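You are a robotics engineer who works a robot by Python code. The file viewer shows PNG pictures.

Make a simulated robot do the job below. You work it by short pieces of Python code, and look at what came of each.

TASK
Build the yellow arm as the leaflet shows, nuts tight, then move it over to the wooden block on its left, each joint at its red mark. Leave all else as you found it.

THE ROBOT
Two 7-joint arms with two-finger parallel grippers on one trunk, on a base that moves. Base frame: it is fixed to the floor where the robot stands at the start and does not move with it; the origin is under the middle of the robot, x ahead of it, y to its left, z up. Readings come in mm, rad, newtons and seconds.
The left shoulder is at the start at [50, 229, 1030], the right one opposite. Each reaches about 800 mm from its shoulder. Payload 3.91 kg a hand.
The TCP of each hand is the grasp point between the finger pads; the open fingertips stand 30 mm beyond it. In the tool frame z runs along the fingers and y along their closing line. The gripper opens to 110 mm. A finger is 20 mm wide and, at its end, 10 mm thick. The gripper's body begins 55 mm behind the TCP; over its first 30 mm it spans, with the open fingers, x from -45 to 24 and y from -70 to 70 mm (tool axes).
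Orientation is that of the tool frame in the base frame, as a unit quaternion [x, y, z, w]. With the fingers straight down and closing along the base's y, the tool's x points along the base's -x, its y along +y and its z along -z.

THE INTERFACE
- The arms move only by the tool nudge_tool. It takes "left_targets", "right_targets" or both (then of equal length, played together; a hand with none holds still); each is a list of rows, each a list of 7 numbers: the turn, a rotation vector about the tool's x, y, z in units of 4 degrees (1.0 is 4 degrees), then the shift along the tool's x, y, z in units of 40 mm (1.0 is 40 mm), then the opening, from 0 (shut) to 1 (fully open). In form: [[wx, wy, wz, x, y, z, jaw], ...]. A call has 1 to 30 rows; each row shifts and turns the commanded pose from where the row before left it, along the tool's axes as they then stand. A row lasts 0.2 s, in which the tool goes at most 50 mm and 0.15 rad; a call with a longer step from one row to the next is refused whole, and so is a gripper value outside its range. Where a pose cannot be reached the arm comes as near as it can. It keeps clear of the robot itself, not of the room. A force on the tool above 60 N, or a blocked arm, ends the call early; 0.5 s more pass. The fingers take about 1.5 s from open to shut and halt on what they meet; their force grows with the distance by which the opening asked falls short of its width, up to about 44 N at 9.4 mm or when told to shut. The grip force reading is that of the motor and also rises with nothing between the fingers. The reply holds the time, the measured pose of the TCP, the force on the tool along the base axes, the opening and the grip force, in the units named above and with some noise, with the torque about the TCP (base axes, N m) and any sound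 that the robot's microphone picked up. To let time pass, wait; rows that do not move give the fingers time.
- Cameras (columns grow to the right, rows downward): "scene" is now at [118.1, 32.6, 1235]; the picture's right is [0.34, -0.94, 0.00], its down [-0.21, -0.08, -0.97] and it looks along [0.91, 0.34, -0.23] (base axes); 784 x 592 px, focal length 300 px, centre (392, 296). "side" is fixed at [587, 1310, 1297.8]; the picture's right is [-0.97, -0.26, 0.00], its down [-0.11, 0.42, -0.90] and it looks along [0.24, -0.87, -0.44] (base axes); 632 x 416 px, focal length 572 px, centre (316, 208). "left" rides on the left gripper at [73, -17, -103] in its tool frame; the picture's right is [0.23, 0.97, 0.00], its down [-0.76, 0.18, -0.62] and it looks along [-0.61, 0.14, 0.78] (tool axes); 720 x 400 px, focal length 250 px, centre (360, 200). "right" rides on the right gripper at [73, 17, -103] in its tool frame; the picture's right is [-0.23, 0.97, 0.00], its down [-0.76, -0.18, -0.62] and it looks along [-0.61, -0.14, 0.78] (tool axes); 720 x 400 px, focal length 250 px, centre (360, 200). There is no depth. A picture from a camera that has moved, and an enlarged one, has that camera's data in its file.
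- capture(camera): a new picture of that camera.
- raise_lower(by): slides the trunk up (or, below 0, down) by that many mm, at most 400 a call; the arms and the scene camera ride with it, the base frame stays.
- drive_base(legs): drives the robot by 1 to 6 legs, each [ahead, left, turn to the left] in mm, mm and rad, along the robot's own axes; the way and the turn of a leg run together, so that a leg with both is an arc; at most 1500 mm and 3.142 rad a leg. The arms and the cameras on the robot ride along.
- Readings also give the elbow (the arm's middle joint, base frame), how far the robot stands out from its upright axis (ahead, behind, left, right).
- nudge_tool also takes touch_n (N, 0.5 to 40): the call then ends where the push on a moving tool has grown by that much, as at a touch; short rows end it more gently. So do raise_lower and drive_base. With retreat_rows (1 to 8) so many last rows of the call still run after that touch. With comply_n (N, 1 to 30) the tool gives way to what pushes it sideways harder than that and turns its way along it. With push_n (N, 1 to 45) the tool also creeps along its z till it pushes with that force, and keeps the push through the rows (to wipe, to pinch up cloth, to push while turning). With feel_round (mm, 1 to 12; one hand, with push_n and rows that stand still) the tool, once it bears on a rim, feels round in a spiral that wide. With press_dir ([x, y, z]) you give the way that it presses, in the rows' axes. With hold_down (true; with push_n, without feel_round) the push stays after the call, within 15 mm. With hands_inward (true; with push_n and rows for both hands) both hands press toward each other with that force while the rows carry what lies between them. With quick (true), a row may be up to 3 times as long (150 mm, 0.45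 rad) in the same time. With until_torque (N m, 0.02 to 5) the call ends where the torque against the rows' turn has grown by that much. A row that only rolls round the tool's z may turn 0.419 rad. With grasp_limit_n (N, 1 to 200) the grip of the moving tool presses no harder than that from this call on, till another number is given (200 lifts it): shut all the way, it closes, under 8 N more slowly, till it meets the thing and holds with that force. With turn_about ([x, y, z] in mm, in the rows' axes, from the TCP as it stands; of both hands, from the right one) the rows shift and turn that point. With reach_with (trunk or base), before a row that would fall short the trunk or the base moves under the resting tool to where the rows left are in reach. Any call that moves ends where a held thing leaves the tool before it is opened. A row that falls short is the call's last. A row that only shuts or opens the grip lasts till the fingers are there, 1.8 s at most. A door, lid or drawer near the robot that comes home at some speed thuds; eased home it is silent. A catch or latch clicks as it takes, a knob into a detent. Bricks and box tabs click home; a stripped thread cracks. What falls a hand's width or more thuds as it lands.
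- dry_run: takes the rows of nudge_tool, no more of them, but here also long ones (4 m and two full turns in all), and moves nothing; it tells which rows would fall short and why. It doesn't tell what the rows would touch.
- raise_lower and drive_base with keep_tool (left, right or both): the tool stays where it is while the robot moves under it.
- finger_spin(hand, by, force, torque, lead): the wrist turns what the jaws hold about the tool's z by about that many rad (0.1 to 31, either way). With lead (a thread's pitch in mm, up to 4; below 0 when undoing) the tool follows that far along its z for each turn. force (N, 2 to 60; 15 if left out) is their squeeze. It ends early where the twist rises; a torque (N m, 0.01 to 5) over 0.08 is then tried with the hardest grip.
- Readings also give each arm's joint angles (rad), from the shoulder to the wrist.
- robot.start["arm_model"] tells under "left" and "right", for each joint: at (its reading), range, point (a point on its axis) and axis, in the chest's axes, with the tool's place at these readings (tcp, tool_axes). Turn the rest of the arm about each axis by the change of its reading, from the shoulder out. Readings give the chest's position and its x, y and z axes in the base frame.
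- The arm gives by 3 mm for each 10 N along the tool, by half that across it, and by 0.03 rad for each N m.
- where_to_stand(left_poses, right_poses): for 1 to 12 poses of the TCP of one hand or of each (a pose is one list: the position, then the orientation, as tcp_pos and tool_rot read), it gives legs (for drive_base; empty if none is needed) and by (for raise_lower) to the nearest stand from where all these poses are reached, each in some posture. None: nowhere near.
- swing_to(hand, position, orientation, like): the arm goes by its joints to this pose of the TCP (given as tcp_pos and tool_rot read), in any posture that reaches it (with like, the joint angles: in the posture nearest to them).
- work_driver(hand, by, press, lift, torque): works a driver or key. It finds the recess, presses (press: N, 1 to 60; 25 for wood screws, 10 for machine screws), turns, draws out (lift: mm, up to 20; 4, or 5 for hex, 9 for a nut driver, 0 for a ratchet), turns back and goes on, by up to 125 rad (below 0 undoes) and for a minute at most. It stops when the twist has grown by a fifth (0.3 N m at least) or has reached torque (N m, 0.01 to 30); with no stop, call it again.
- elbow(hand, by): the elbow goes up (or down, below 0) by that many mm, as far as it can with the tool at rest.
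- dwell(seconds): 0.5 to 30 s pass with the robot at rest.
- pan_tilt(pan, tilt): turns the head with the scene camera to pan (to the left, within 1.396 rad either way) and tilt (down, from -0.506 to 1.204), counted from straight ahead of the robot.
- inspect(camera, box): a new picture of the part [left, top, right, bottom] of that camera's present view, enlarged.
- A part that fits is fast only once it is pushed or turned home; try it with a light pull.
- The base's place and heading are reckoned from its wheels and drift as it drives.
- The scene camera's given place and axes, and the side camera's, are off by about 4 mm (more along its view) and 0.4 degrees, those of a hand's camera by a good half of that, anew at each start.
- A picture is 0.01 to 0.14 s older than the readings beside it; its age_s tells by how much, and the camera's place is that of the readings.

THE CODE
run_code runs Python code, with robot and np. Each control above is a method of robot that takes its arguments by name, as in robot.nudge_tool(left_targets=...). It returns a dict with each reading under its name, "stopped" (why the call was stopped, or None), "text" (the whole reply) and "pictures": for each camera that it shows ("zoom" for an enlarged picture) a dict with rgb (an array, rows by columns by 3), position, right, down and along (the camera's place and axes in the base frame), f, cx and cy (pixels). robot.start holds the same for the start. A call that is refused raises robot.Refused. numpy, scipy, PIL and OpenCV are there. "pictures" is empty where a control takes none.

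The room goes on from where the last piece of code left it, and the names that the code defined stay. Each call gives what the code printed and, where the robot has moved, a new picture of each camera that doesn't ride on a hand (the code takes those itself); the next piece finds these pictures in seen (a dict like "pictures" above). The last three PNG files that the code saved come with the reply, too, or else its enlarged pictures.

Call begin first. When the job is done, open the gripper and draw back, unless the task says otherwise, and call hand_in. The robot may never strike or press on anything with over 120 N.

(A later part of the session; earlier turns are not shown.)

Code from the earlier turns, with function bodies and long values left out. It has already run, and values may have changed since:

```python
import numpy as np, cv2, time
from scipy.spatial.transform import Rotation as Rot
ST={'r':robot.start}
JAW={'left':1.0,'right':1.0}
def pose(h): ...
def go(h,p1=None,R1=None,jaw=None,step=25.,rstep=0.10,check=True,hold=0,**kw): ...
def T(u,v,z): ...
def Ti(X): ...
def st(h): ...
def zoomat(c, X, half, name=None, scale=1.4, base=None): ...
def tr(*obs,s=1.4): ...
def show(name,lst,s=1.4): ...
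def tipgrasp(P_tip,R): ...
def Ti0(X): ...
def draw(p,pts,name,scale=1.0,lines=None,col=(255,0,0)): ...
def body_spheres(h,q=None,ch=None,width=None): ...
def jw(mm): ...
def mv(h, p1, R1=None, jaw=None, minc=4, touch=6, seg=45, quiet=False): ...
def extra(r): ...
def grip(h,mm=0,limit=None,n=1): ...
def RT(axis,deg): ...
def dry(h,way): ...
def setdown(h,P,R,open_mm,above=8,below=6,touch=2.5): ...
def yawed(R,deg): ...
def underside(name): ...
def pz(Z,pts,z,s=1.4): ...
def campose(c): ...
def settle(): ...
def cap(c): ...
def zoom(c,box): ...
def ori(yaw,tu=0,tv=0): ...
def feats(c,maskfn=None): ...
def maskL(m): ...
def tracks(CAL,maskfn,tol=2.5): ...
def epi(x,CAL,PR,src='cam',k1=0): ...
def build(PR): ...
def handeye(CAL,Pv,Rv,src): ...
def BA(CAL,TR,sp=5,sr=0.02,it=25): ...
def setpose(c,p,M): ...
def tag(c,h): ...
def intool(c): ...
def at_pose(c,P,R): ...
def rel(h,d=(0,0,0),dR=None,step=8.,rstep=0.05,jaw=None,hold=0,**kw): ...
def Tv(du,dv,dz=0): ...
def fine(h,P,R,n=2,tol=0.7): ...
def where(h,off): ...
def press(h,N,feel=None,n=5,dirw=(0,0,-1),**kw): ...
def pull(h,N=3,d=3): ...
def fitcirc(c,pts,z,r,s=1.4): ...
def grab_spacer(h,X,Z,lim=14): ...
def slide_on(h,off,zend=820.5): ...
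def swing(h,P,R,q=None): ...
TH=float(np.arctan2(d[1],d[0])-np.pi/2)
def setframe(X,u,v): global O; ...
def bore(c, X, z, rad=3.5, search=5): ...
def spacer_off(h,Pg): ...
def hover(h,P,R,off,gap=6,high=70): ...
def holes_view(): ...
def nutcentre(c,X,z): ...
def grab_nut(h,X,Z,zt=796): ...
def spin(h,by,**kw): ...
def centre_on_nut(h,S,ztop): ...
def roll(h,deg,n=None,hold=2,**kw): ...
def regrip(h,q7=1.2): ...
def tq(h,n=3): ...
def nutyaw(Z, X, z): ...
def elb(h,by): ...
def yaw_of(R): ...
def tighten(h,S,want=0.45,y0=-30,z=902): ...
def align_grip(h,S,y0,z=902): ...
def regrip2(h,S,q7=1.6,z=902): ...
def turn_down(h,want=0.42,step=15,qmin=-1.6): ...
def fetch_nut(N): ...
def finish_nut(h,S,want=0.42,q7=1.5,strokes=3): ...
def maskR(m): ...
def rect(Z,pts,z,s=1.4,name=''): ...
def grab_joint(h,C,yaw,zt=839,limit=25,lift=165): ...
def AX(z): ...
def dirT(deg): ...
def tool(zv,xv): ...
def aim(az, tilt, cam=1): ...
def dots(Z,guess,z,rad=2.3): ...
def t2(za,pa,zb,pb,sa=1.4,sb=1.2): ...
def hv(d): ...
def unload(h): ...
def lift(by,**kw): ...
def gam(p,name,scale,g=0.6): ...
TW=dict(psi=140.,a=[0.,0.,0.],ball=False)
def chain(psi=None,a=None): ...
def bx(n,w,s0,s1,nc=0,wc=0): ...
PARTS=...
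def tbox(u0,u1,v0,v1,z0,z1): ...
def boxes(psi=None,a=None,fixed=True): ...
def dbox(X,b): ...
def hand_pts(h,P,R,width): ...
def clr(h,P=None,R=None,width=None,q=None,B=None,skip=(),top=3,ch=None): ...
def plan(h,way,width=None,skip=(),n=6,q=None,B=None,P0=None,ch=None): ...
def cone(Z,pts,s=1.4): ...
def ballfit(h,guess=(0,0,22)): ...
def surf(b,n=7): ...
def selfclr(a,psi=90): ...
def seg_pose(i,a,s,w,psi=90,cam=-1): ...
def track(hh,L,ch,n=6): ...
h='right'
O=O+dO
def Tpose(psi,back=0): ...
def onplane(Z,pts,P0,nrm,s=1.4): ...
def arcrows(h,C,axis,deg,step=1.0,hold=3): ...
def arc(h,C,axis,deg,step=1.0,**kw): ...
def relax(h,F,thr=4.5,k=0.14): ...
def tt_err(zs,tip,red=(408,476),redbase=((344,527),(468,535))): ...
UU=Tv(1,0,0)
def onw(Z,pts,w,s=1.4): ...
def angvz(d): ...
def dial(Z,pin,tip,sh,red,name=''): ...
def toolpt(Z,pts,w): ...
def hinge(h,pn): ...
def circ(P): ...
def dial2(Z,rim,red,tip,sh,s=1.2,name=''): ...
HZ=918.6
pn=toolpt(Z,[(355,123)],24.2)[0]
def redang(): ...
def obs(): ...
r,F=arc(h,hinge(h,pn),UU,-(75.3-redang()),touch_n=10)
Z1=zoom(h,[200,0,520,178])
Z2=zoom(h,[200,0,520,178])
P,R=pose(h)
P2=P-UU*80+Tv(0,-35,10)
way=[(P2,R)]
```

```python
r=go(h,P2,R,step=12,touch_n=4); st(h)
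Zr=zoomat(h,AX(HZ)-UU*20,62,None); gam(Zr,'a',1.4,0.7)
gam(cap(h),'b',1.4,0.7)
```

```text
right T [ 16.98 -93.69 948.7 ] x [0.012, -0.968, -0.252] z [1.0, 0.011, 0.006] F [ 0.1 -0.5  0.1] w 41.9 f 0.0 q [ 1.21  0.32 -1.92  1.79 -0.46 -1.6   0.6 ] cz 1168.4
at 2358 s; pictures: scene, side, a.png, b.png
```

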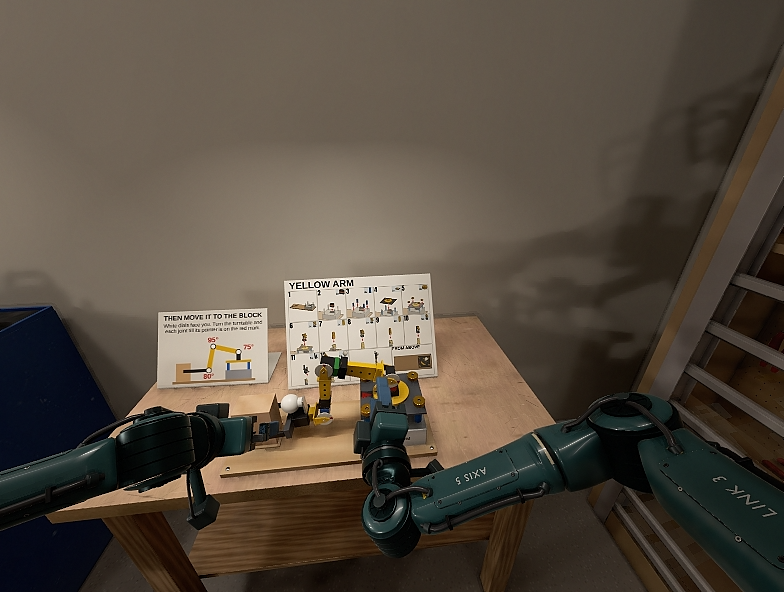

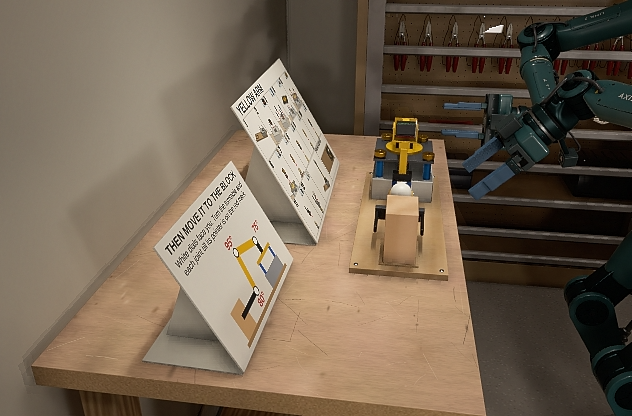

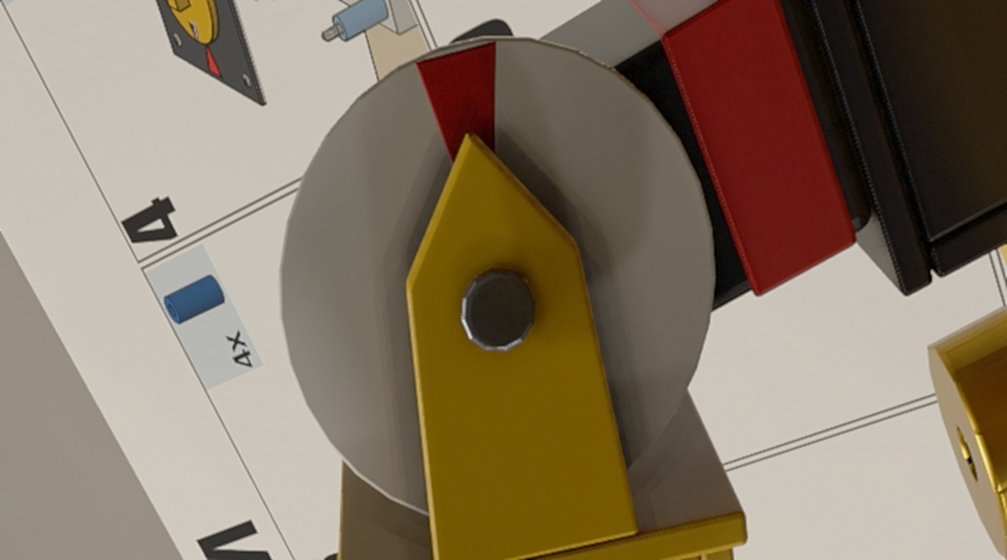

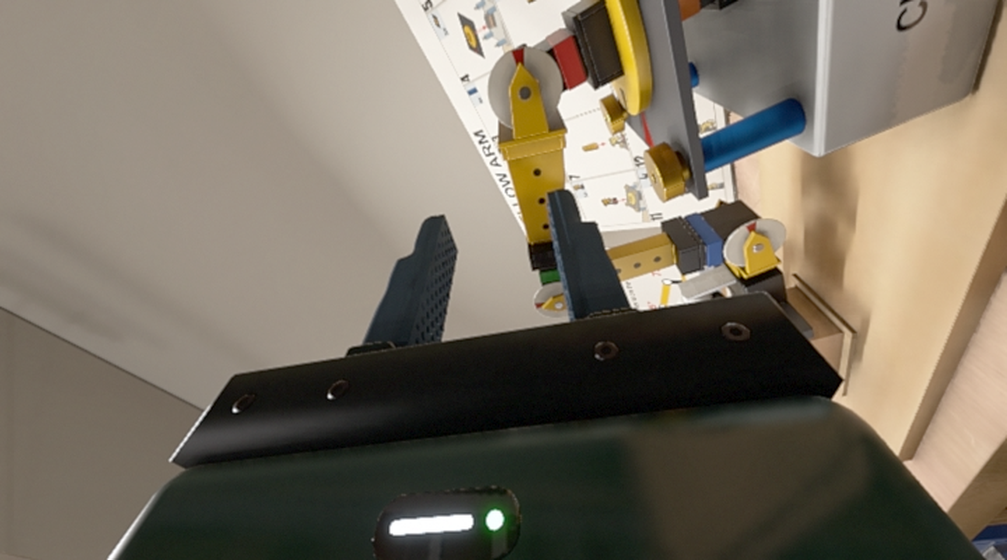

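```python
dial2(Zr,[(280,290),(300,190),(370,90),(560,46),(660,115),(710,220),(700,360),(340,455),(415,510)],[(417,62),(496,42)],(470,133),[(407,287),(577,243)],1.4,'red')
a=[75,100,-80]
for hh in ('right','left'):
  for cam in (-1,1):
    for s in (62,):
        G=seg_pose(2,a,s,22,cam=cam); A=seg_pose(2,a,s,107,cam=cam)
        print(hh,cam,'G',Ti(G[0]),np.round(Ti(G[1].apply([1,0,0])+O),2),np.round(Ti(G[1].apply([0,0,1])+O),2))
        try:
            plan(hh,[A,G],50,skip=('link2',))
            print(dry(hh,[A,G])[:300])
        except Exception as ex: print(ex)
print({k:(np.round(c,1).tolist(),np.round(hs,1).tolist()) for k,(c,hs) in PARTS[2].items()})
```

```text
red centre [-124.1  919.5] r 17.6 mark 75.0 pointer 74.9 to go 0.1
right -1 G [ 97.45  16.11 893.23] [-0.   -0.09  1.  ] [ 1. -0.  0.]
[ 12.  16. 893.] q [ 1.35 -0.23 -2.31  1.35 -0.02 -1.66 -0.77] err 0.0 margin 0.17 near (15.0, 'base', 'finger') signs 263
[ 97.  16. 893.] q [ 1.32 -0.26 -2.31  1.01 -0.02 -1.36 -0.77] err 0.0 margin 0.14 near (14.8, 'base', 'body') signs 190
every row is in reach
right 1 G [ 97.45  16.11 893.23] [ 0.    0.09 -1.  ] [ 1. -0.  0.]
[ 12.  16. 893.] q [ 0.84 -0.01 -1.63  1.35 -0.74 -1.45  1.84] err 0.0 margin 0.39 near (26.1, 'base', 'finger') signs 263
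[ 97.  16. 893.] q [ 0.93 -0.1  -1.58  1.01 -0.7  -1.21  1.95] err 0.0 margin 0.3 near (14.2, 'table', 'cam') signs 190
every row is in reach
left -1 G [ 97.45  16.11 893.23] [-0.   -0.09  1.  ] [ 1. -0.  0.]
[ 12.  16. 893.] q [-0.14 -0.39 -0.11  1.78 -0.34 -0.09  2.99] err 14.8 margin 0.01 near (40.4, 'base', 'finger') signs 263
[ 97.  16. 893.] q [ 0.16 -0.39  0.01  1.48 -0.33 -0.07  2.99] err 16.2 margin 0.01 near (14.8, 'base', 'body') signs 190
left hand would fall short: row 10, 11, 12, 13 (row 10: the arm would meet the robot's body; short by 10.0 mm and 0.209 rad; another posture of the arm reaches the last pose; with reach_with the robot looks for a place from which the rows are in reach)
left 1 G [ 97.45  16.11 893.23] [ 0.    0.09 -1.  ] [ 1. -0.  0.]
[ 12.  16. 893.] q [ 0.89  0.5  -1.69  1.76 -0.75 -1.41  1.77] err 0.0 margin 0.37 near (40.4, 'base', 'finger') signs 262
[ 97.  16. 893.] q [ 0.97  0.41 -1.64  1.47 -0.68 -1.2   1.85] err 0.0 margin 0.63 near (10.9, 'table', 'cam') signs 188
every row is in reach
{'gyoke': ([0.0, 0.0, 22.0], [13.6, 23.0, 2.0]), 'gear': ([0.0, 0.0, 2.5], [8.0, 24.0, 17.5]), 'gsock': ([0.0, 0.0, 30.5], [13.5, 10.0, 6.5]), 'link2': ([0.0, 0.0, 63.0], [12.0, 7.0, 26.0]), 'bbody': ([0.0, 0.0, 118.5], [12.5, 18.5, 29.5]), 'bdial': ([0.0, 19.0, 132.0], [19.0, 1.5, 19.0])}
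at 2358 s; pictures: scene, side
```

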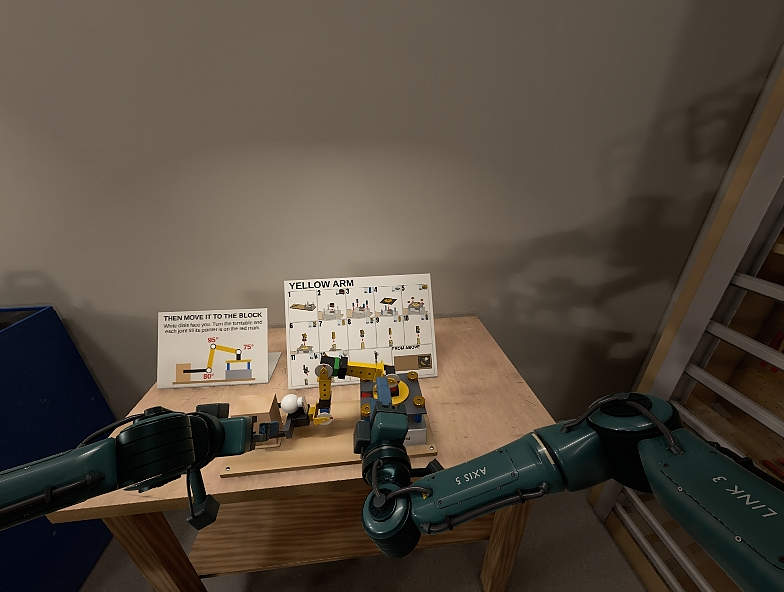

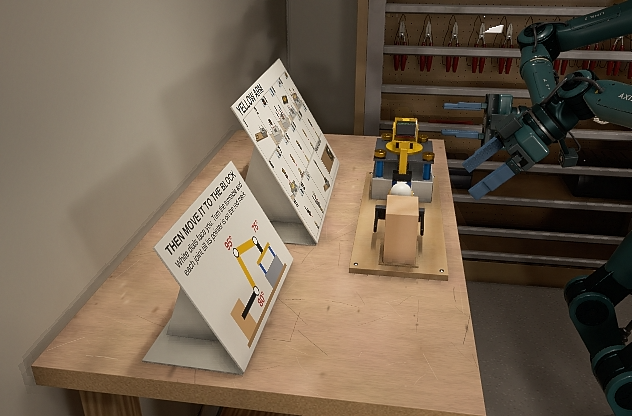

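```python
PL,RL=pose('left')
wl=[(T(-30,250,950),aim(-15,45,-1))]
plan('left',wl,110); print(dry('left',wl))
G=seg_pose(2,a,62,22,cam=-1); A=seg_pose(2,a,62,107,cam=-1)
P,R=pose(h)
way=[(P-UU*25,R),(A[0]-UU*20,A[1]),A]
plan(h,way,46); print(dry(h,way))
```

```text
[-30. 250. 950.] q [ 1.21  1.41 -1.48  2.12  0.87 -0.71  0.74] err 0.0 margin 0.35 near (96.1, 'block', 'finger') signs 308
every row is in reach
[ -8. -94. 949.] q [ 1.2   0.33 -1.93  1.87 -0.48 -1.67  0.58] err 0.0 margin 0.33 near (38.0, 'base', 'finger') signs 279
[ -8.  16. 893.] q [ 1.35 -0.23 -2.31  1.41 -0.02 -1.73 -0.77] err 0.0 margin 0.17 near (35.5, 'base', 'finger') signs 281
[ 12.  16. 893.] q [ 1.35 -0.23 -2.31  1.35 -0.02 -1.66 -0.77] err 0.0 margin 0.17 near (42.3, 'base', 'finger') signs 263
every row is in reach
at 2358 s; pictures: scene, side
```

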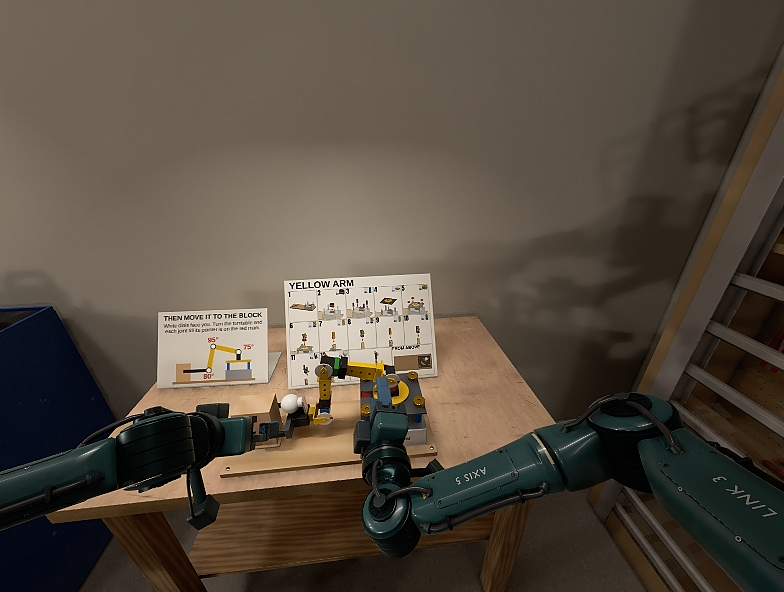

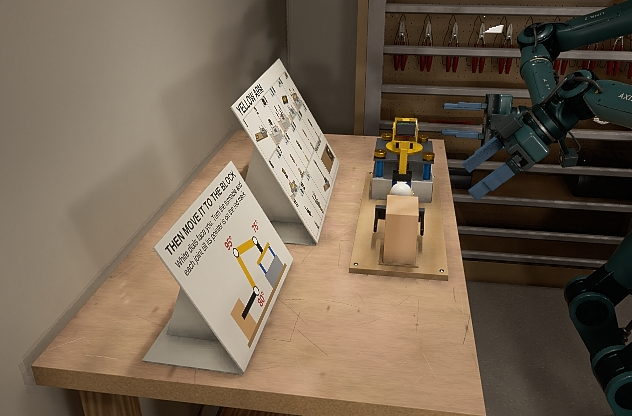

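```python
q=plan('left',wl,110)
print('now',[(s[2],np.round(Ti(s[0])).tolist(),s[1]) for s in body_spheres('left',np.array(ST['r']['left_joint angles'])) ][::3])
print('then',[(s[2],np.round(Ti(s[0])).tolist(),s[1]) for s in body_spheres('left',q)][::3])
q=plan(h,way+[G],46,skip=('link2',))
print('right',[(s[2],np.round(Ti(s[0])).tolist(),s[1]) for s in body_spheres(h,q)][::3])
```

```text
[-30. 250. 950.] q [ 1.21  1.41 -1.48  2.12  0.87 -0.71  0.74] err 0.0 margin 0.35 near (96.1, 'block', 'finger') signs 308
now [('upper', [-457.0, 163.0, 1168.0], 48), ('upper', [-384.0, 270.0, 1138.0], 48), ('upper', [-311.0, 377.0, 1108.0], 48), ('fore', [-279.0, 399.0, 1097.0], 35), ('fore', [-256.0, 358.0, 1092.0], 35), ('fore', [-234.0, 316.0, 1088.0], 35), ('fore', [-211.0, 275.0, 1083.0], 35), ('fore', [-189.0, 233.0, 1079.0], 35), ('fore', [-166.0, 191.0, 1074.0], 35), ('fore', [-144.0, 150.0, 1069.0], 35), ('wrist', [-144.0, 150.0, 1069.0], 40), ('body', [-45.0, 90.0, 991.0], 11), ('body', [-70.0, 130.0, 1016.0], 11), ('body', [-46.0, 210.0, 991.0], 11), ('body', [-90.0, 90.0, 996.0], 11), ('body', [-65.0, 170.0, 971.0], 11), ('body', [-90.0, 210.0, 996.0], 11), ('box', [-31.0, 165.0, 1006.0], 10), ('finger', [-37.0, 89.0, 963.0], 10), ('finger', [5.0, 89.0, 921.0], 10), ('finger', [-9.0, 211.0, 935.0], 10)]
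then [('upper', [-457.0, 163.0, 1168.0], 48), ('upper', [-429.0, 293.0, 1159.0], 48), ('upper', [-401.0, 423.0, 1149.0], 48), ('fore', [-380.0, 456.0, 1143.0], 35), ('fore', [-343.0, 428.0, 1133.0], 35), ('fore', [-306.0, 399.0, 1123.0], 35), ('fore', [-270.0, 371.0, 1113.0], 35), ('fore', [-233.0, 342.0, 1104.0], 35), ('fore', [-196.0, 313.0, 1094.0], 35), ('fore', [-160.0, 285.0, 1084.0], 35), ('wrist', [-160.0, 285.0, 1084.0], 40), ('body', [-80.0, 201.0, 1006.0], 11), ('body', [-94.0, 246.0, 1031.0], 11), ('body', [-49.0, 317.0, 1006.0], 11), ('body', [-123.0, 213.0, 1011.0], 11), ('body', [-79.0, 284.0, 986.0], 11), ('body', [-92.0, 329.0, 1011.0], 11), ('box', [-47.0, 270.0, 1021.0], 10), ('finger', [-73.0, 198.0, 978.0], 10), ('finger', [-32.0, 187.0, 936.0], 10), ('finger', [-14.0, 309.0, 950.0], 10)]
[ -8. -94. 949.] q [ 1.2   0.33 -1.93  1.87 -0.48 -1.67  0.58] err 0.0 margin 0.33 near (38.0, 'base', 'finger') signs 279
[ -8.  16. 893.] q [ 1.35 -0.23 -2.31  1.41 -0.02 -1.73 -0.77] err 0.0 margin 0.17 near (35.5, 'base', 'finger') signs 281
[ 12.  16. 893.] q [ 1.35 -0.23 -2.31  1.35 -0.02 -1.66 -0.77] err 0.0 margin 0.17 near (42.3, 'base', 'finger') signs 263
[ 97.  16. 893.] q [ 1.32 -0.26 -2.31  1.01 -0.02 -1.36 -0.77] err 0.0 margin 0.15 near (14.8, 'base', 'body') signs 190
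right [('upper', [-458.0, -295.0, 1168.0], 48), ('upper', [-337.0, -255.0, 1132.0], 48), ('upper', [-215.0, -216.0, 1095.0], 48), ('fore', [-170.0, -191.0, 1073.0], 35), ('fore', [-157.0, -157.0, 1043.0], 35), ('fore', [-144.0, -122.0, 1013.0], 35), ('fore', [-131.0, -88.0, 983.0], 35), ('fore', [-118.0, -53.0, 953.0], 35), ('fore', [-105.0, -18.0, 923.0], 35), ('fore', [-93.0, 16.0, 893.0], 35), ('wrist', [-93.0, 16.0, 893.0], 40), ('body', [32.0, 77.0, 885.0], 11), ('body', [-3.0, 37.0, 881.0], 11), ('body', [32.0, -42.0, 874.0], 11), ('body', [-3.0, 75.0, 912.0], 11), ('body', [32.0, -5.0, 905.0], 11), ('body', [-3.0, -45.0, 902.0], 11), ('box', [32.0, 4.0, 857.0], 10), ('finger', [57.0, 43.0, 896.0], 10), ('finger', [117.0, 43.0, 896.0], 10), ('finger', [97.0, -11.0, 891.0], 10)]
at 2358 s; pictures: none, as the robot has not moved
```

```python
r=go('left',T(-10,235,945),aim(-10,45,-1),step=15,touch_n=6); st('left')
for P1,R1 in way:
    r=go(h,P1,R1,jaw=jw(46),step=12,rstep=0.08,touch_n=5)
    if r['stopped']: break
st(h)
Zg=cap(h); gam(Zg,'a',1.4,0.7)
Pg=chain()[2][0]
Zg2=zoomat(h,Pg-UU*20,62,None); gam(Zg2,'b',1.4,0.7)
Zg3=zoomat(h,G[0]+UU*15,120,None); gam(Zg3,'c',1.4,0.7)
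```

```text
left T [-10.08 234.74 945.8 ] x [-0.695, 0.124, -0.708] z [0.697, -0.123, -0.706] F [-0.7  0.1 -0.4] w 110.2 f 0.0 q [ 1.19  1.3  -1.44  2.09  0.77 -0.82  0.9 ] cz 1168.4
right T [ 11.9   16.16 893.1 ] x [0.0, -0.093, 0.996] z [1.0, 0.002, -0.0] F [-0.2  0.6 -1.3] w 46.1 f 0.1 q [ 1.23 -0.13 -2.13  1.35 -0.22 -1.65 -0.93] cz 1166.3
at 2369 s; pictures: scene, side, a.png, b.png, c.png
```

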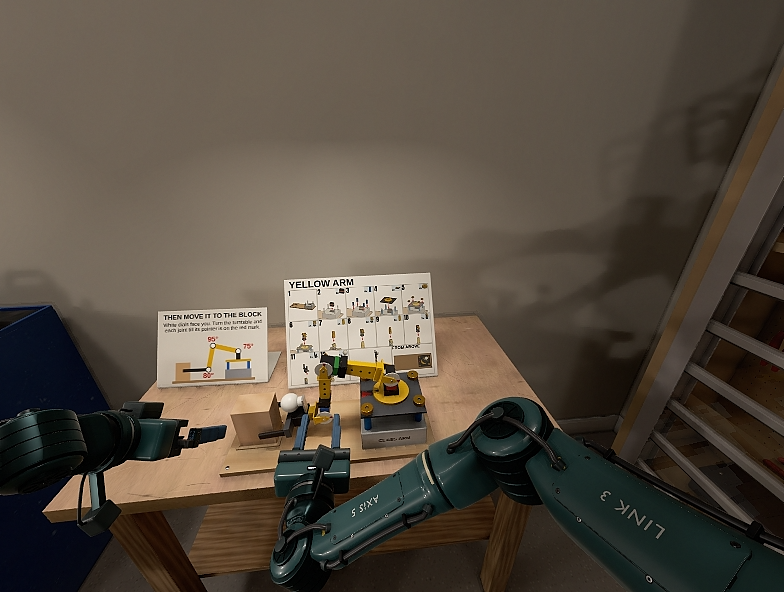

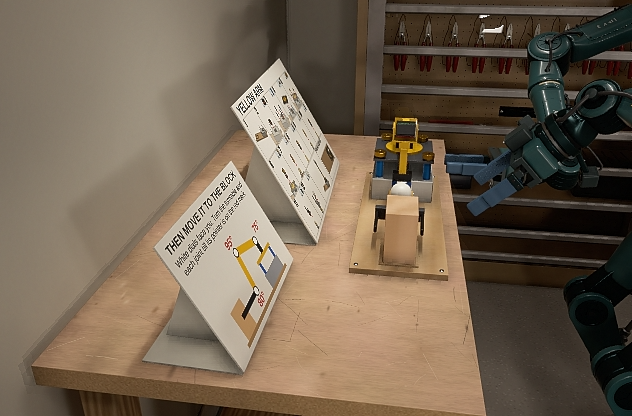

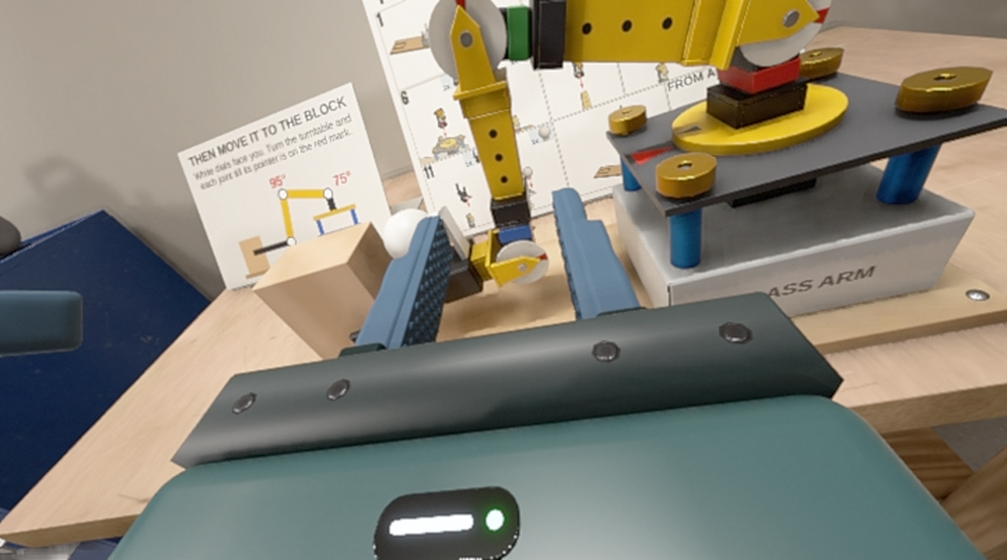

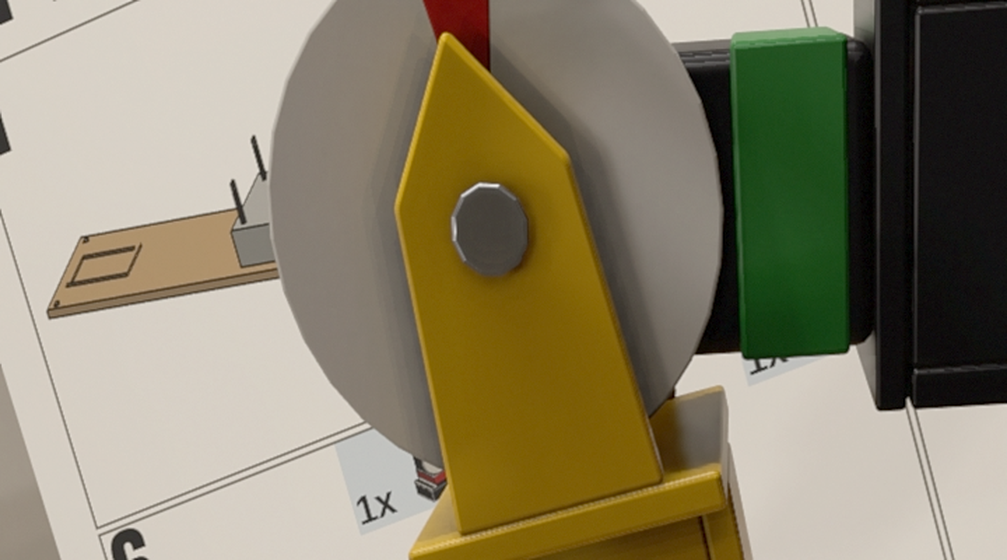

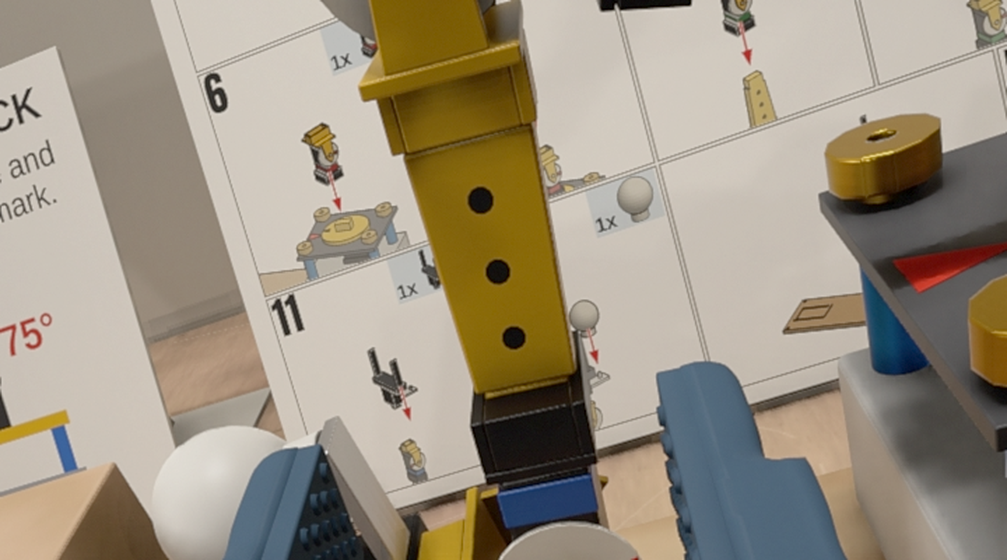

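```python
dots=onw(Zg3,[(480,200),(497.5,271.5),(513.5,337.5)],7); print(dots)
pin=onw(Zg2,[(489,229)],24.2)[0]; print('pin',pin,Ti(chain()[2][0]))
d=dots[2]-pin; print('link angle',np.degrees(np.arctan2(d[1],d[2])), 'dist',np.linalg.norm((dots-pin)[:,1:],axis=1))
print(toolpt(Zg3,[(480,200),(497.5,271.5),(513.5,337.5)],7))
plan(h,[G],40,skip=('link2',)); print(clr(h,G[0],G[1],40,top=6)); print(dry(h,[G]))
```

```text
[[112.45  15.49 909.03]
 [112.45  16.68 895.44]
 [112.45  17.89 881.84]]
pin [ 95.25  11.46 954.62] [119.45  10.71 954.99]
link angle 174.94938371626475 dist [45.78 59.42 73.07]
[[ 17.35  -0.66 100.45]
 [  3.71  -0.56 100.45]
 [ -9.95  -0.5  100.45]]
[ 97.  16. 893.] q [ 1.23 -0.18 -2.11  1.01 -0.21 -1.35 -0.9 ] err 0.0 margin 0.22 near (14.8, 'base', 'body') signs 189
[(8.0, 'link2', 'finger'), (14.8, 'base', 'body'), (18.1, 'gsock', 'finger'), (19.4, 'bbody', 'finger'), (25.8, 'bracket', 'finger'), (26.4, 'ball', 'finger')]
every row is in reach
at 2369 s; pictures: scene, side
```

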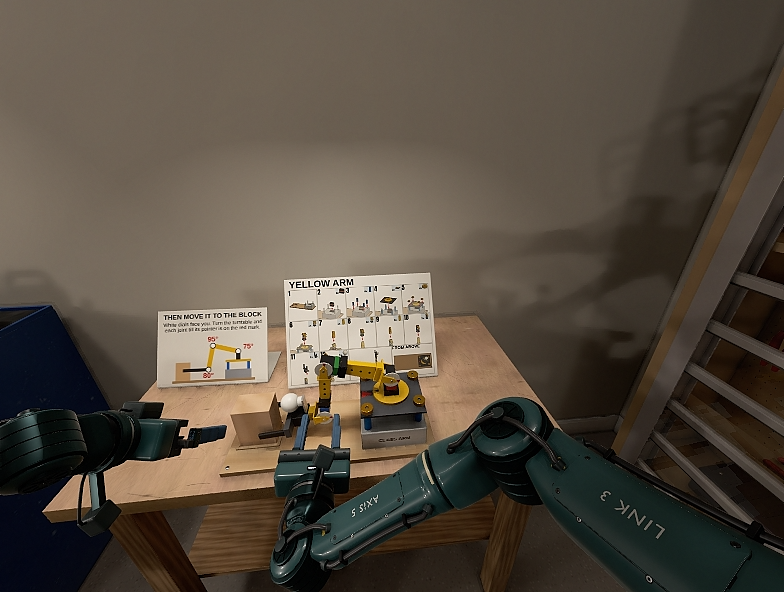

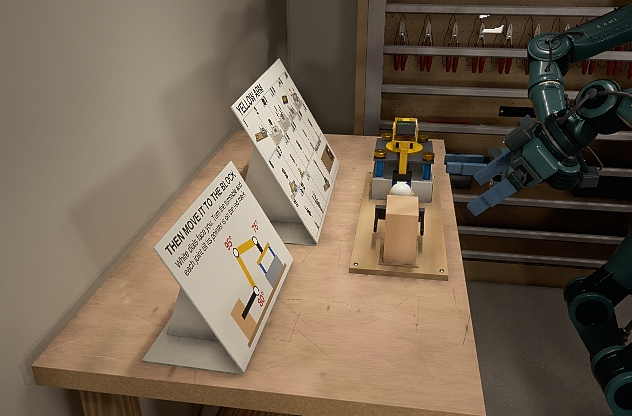

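```python
r=go(h,G[0]+Tv(0,0.6,0),G[1],jaw=jw(42),step=6,touch_n=4); st(h)
Z=zoom(h,[200,0,520,178]); gam(Z,'a',1.4,0.7)
```

```text
right T [ 97.85  15.   893.6 ] x [0.001, -0.085, 0.996] z [1.0, -0.001, -0.001] F [-0.2  0.3  0.1] w 42.0 f 0.1 q [ 1.22 -0.18 -2.09  1.02 -0.22 -1.35 -0.91] cz 1166.3
at 2373 s; pictures: scene, side, a.png
```

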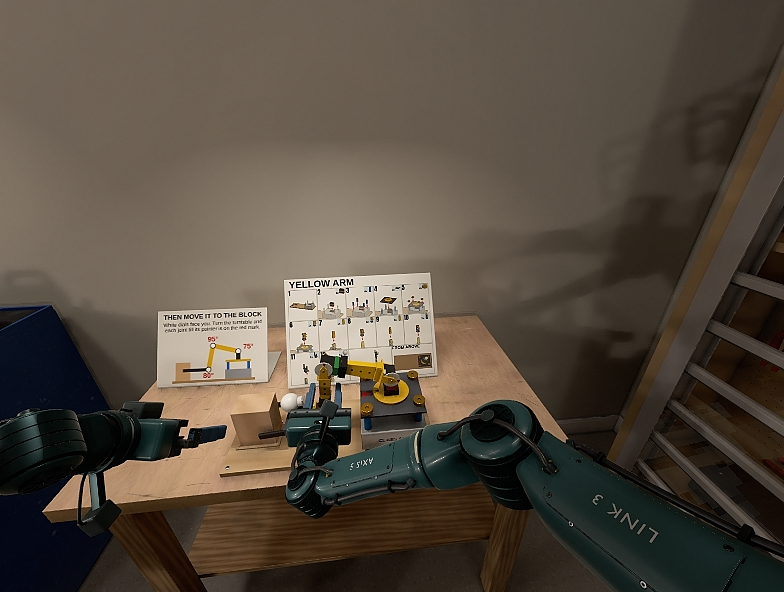

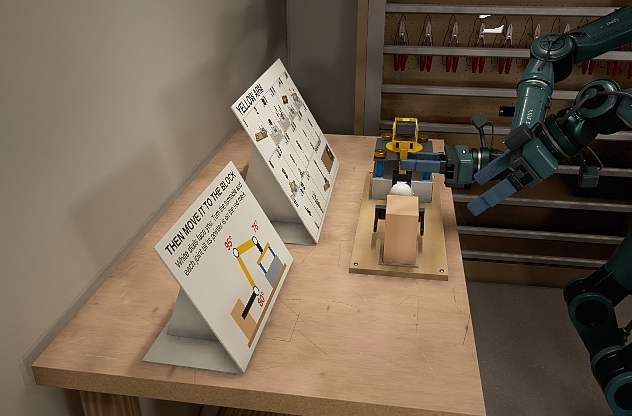

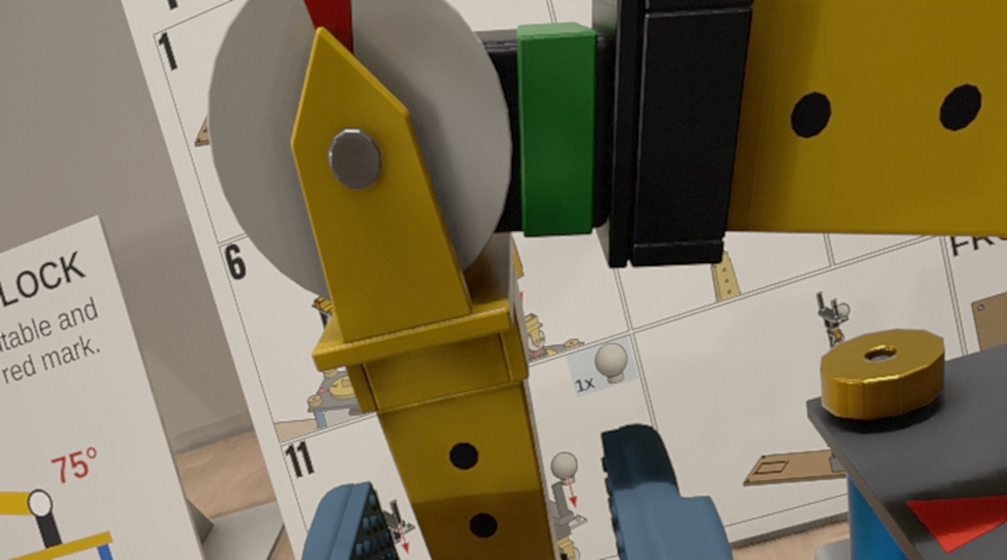

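```python
e=toolpt(Z,[(464,456),(483,525)],7); print(e)
print(toolpt(Z,[(355,158)],24.2))
dy=e[:,1].mean()
if abs(dy)>0.7: rel(h,Z['R'].apply([0,dy,0]))
Z=zoom(h,[200,0,520,178]); gam(Z,'a',1.4,0.7); st(h)
```

```text
[[17.38 -1.02 15.15]
 [ 4.03 -1.11 15.15]]
[[62.89 -0.83 -2.08]]
right T [ 97.14  16.6  893.2 ] x [0.001, -0.085, 0.996] z [1.0, 0.002, -0.001] F [-0.5 -0.3  0.3] w 42.0 f 0.0 q [ 1.22 -0.18 -2.09  1.01 -0.22 -1.34 -0.91] cz 1166.3
at 2374 s; pictures: scene, side, a.png
```

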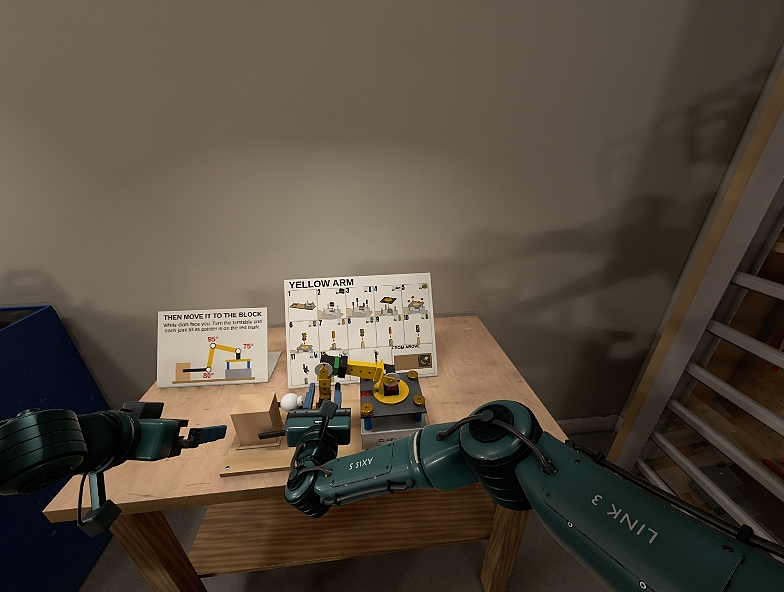

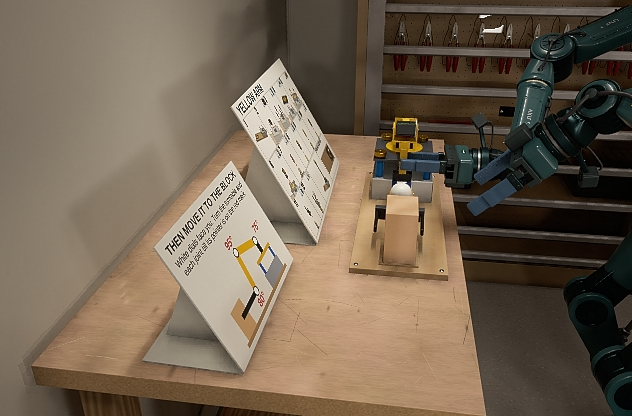

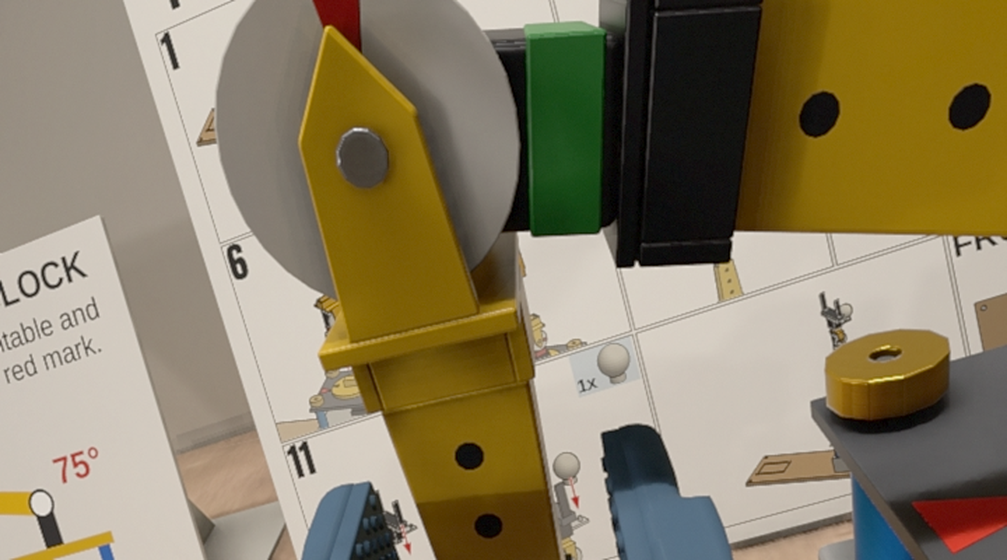

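```python
print(toolpt(Z,[(469,456),(488,525)],7))
r=grip(h,0,8)
if np.linalg.norm(r[h+'_contact_force'])<4: grip(h,0,200)
st(h)
Z=zoom(h,[200,0,520,178]); gam(Z,'a',1.4,0.7)
```

```text
[[17.43 -0.15 14.65]
 [ 4.12 -0.19 14.68]]
grip 23.0 10.3 F [-1.0, -0.8, 0.4] None
grip 22.5 41.9 F [0.4, 0.0, 0.3] None
right T [ 96.69  17.05 892.9 ] x [0.001, -0.084, 0.997] z [1.0, 0.0, -0.001] F [0.4 0.  0.3] w 22.5 f 41.9 q [ 1.22 -0.18 -2.09  1.01 -0.22 -1.35 -0.92] cz 1166.3
at 2376 s; pictures: scene, side, a.png
```

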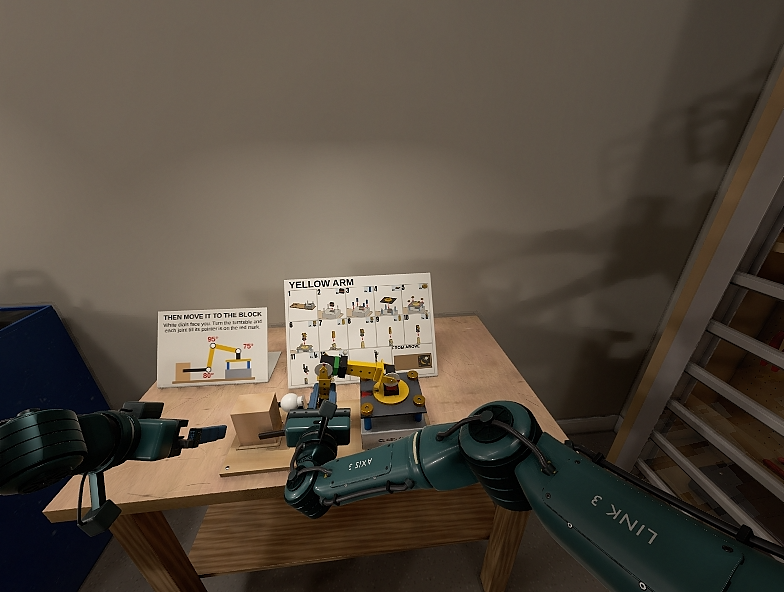

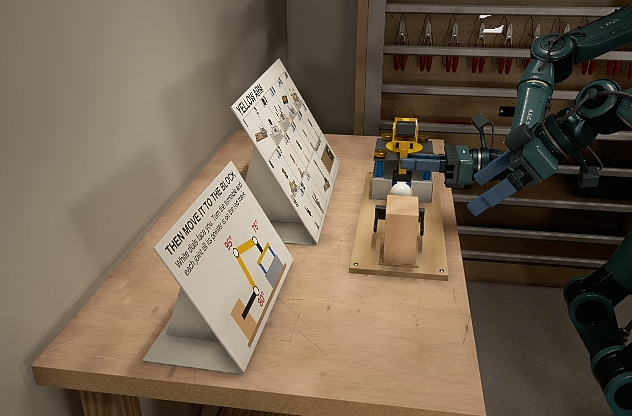

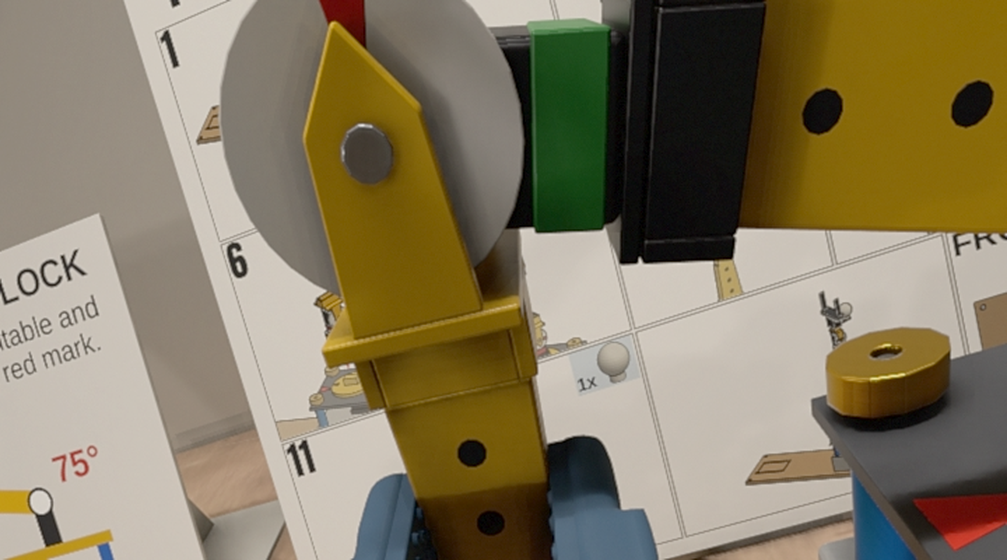

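```python
print(selfclr([75,95,-80]))
pn=toolpt(Z,[(367,153)],24.2)[0]; print(pn)
def grang(): 
    M=Rot.from_euler('z',-TH).as_matrix()@pose(h)[1].as_matrix(); return np.degrees(np.arctan2(-M[1,0],-M[2,0]))
print(grang())
for d in (2.5,2.5):
    r,F=arc(h,hinge(h,pn),UU,d,touch_n=10); print(round(grang(),1),Ti(hinge(h,pn)))
    if r['stopped'] or np.linalg.norm(F)>10: break
Z=zoom(h,[240,0,440,111]); gam(Z,'a',1.4,0.7)
zl=zoomat('left',T(100,120,845),130,None); gam(zl,'b',1.4,0.7)
```

```text
{'block': (9.6, 'fingA'), 'board': (25.0, 'bdial'), 'base': (65.6, 'link2')}
[63.05  0.61 -2.01]
175.20533600989418
F [-0.1 -3.2  0.8] Tcp -0.21 about axis -0.4 w 22.5 q [ 1.2 -0.2 -2.1  1.  -0.2 -1.3 -0.9] 
173.2 [ 95.69  11.53 955.14]
F [-0.2 -1.1  0.8] Tcp -0.24 about axis -0.3 w 22.5 q [ 1.2 -0.2 -2.1  1.  -0.2 -1.3 -0.8] 
170.3 [ 95.74  11.07 954.73]
at 2379 s; pictures: scene, side, a.png, b.png
```

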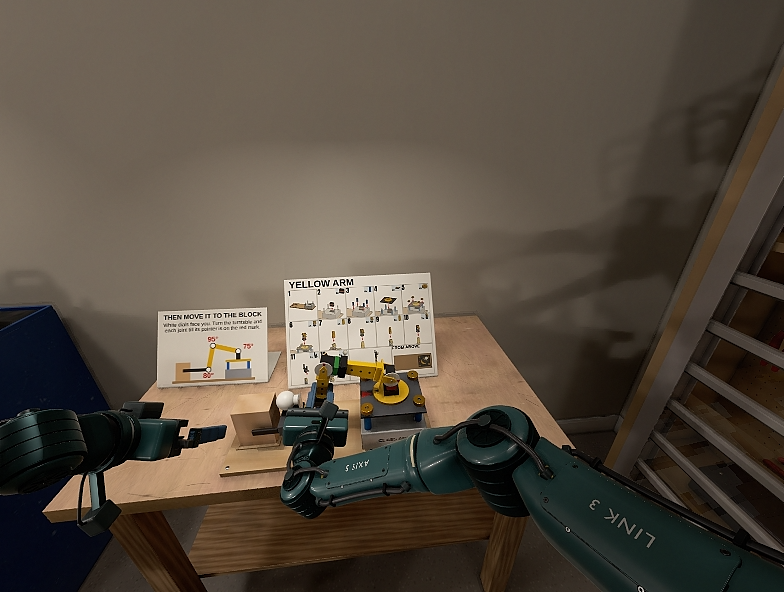

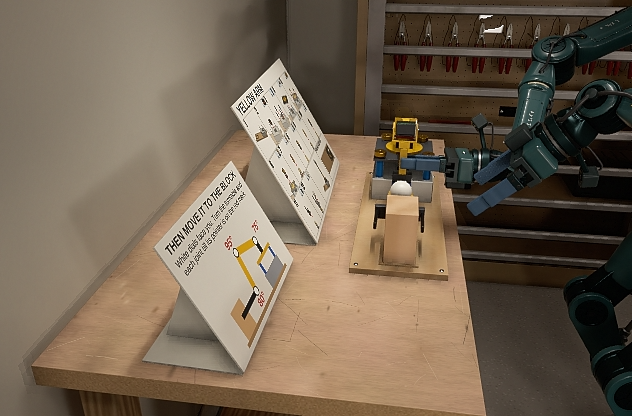

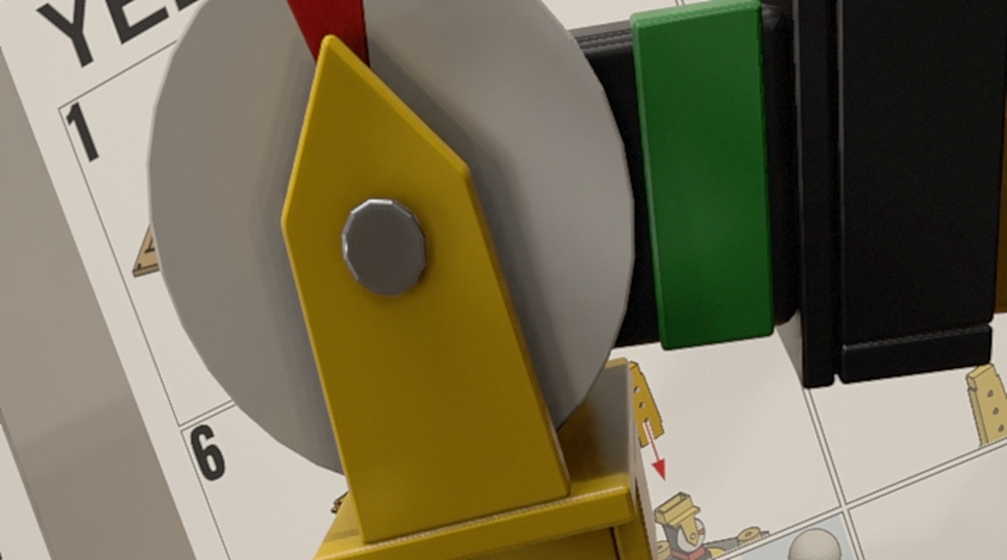

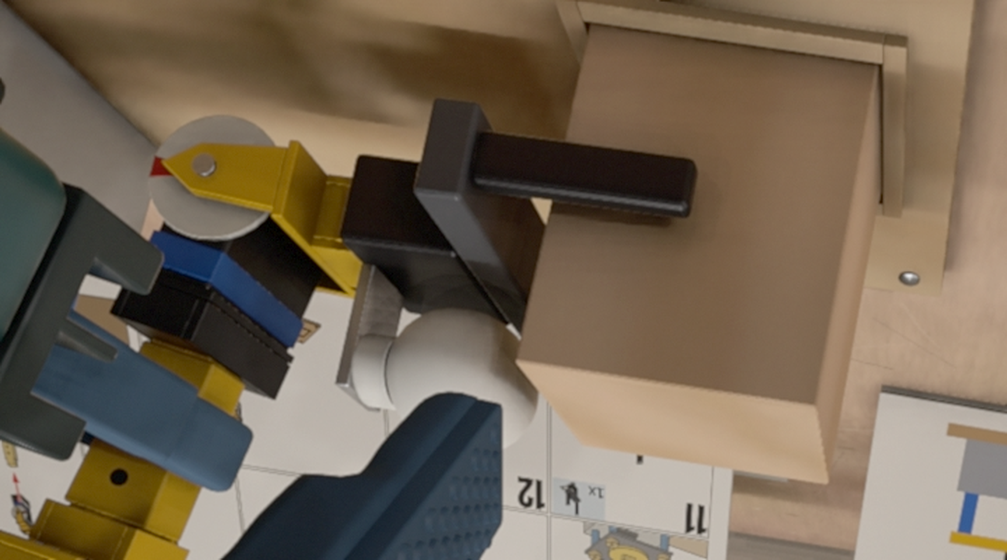

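```python
dial2(Z,[(147,180),(155,80),(183,5),(552,3),(605,80),(634,210),(620,340),(575,410),(300,458),(215,390),(162,285)],[(289,0),(363,0)],(329,35),[(281,220),(468,168)],1.4,'green')
c,rr=circ(onw(Z,[(147,180),(155,80),(183,5),(552,3),(605,80),(634,210),(620,340),(575,410),(300,458),(215,390),(162,285)],20,1.4)[:,1:])
W=onw(Z,[(289,0),(317,62),(363,0),(370,66)],20,1.4)[:,1:]; d=c-W; print(np.degrees(np.arctan2(d[:,0],d[:,1])),np.linalg.norm(d,axis=1))
```

```text
green centre [ 11.  954.9] r 17.4 mark 170.1 pointer 169.7 to go 0.4
[179.66 179.42 159.82 160.31] [14.11 10.62 13.08  9.65]
at 2379 s; pictures: none, as the robot has not moved
```

```python
TW['a']=[75,95,-80]
grip(h,31); st(h); grip(h,42); st(h)
P,R=pose(h); way=[(P-UU*85,R)]; plan(h,way,42); print(dry(h,way))
r=go(h,P-UU*85,R,step=8,touch_n=4); st(h)
gam(cap(h),'a',1.4,0.7)
```

```text
grip 31.5 0.1 F [0.7, 0.5, 0.0] None
right T [ 98.66  21.85 892.4 ] x [-0.003, -0.168, 0.986] z [1.0, -0.005, 0.002] F [0.7 0.5 0. ] w 31.5 f 0.1 q [ 1.2  -0.2  -2.06  0.98 -0.24 -1.34 -0.85] cz 1166.3
grip 42.4 0.1 F [-0.4, 0.3, -0.6] None
right T [ 98.65  21.75 892.4 ] x [-0.003, -0.168, 0.986] z [1.0, -0.005, 0.002] F [-0.4  0.3 -0.6] w 42.4 f 0.1 q [ 1.2  -0.2  -2.06  0.98 -0.24 -1.34 -0.85] cz 1166.3
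[ 14.  22. 892.] q [ 1.19 -0.14 -2.09  1.32 -0.26 -1.63 -0.89] err 0.0 margin 0.22 near (9.1, 'link2', 'finger') signs 199
every row is in reach
right T [ 13.28  22.75 893.6 ] x [-0.003, -0.168, 0.986] z [1.0, -0.002, 0.003] F [ 0.5 -1.1 -0.9] w 42.4 f 0.1 q [ 1.2  -0.14 -2.09  1.32 -0.26 -1.63 -0.89] cz 1165.7
at 2385 s; pictures: scene, side, a.png
```

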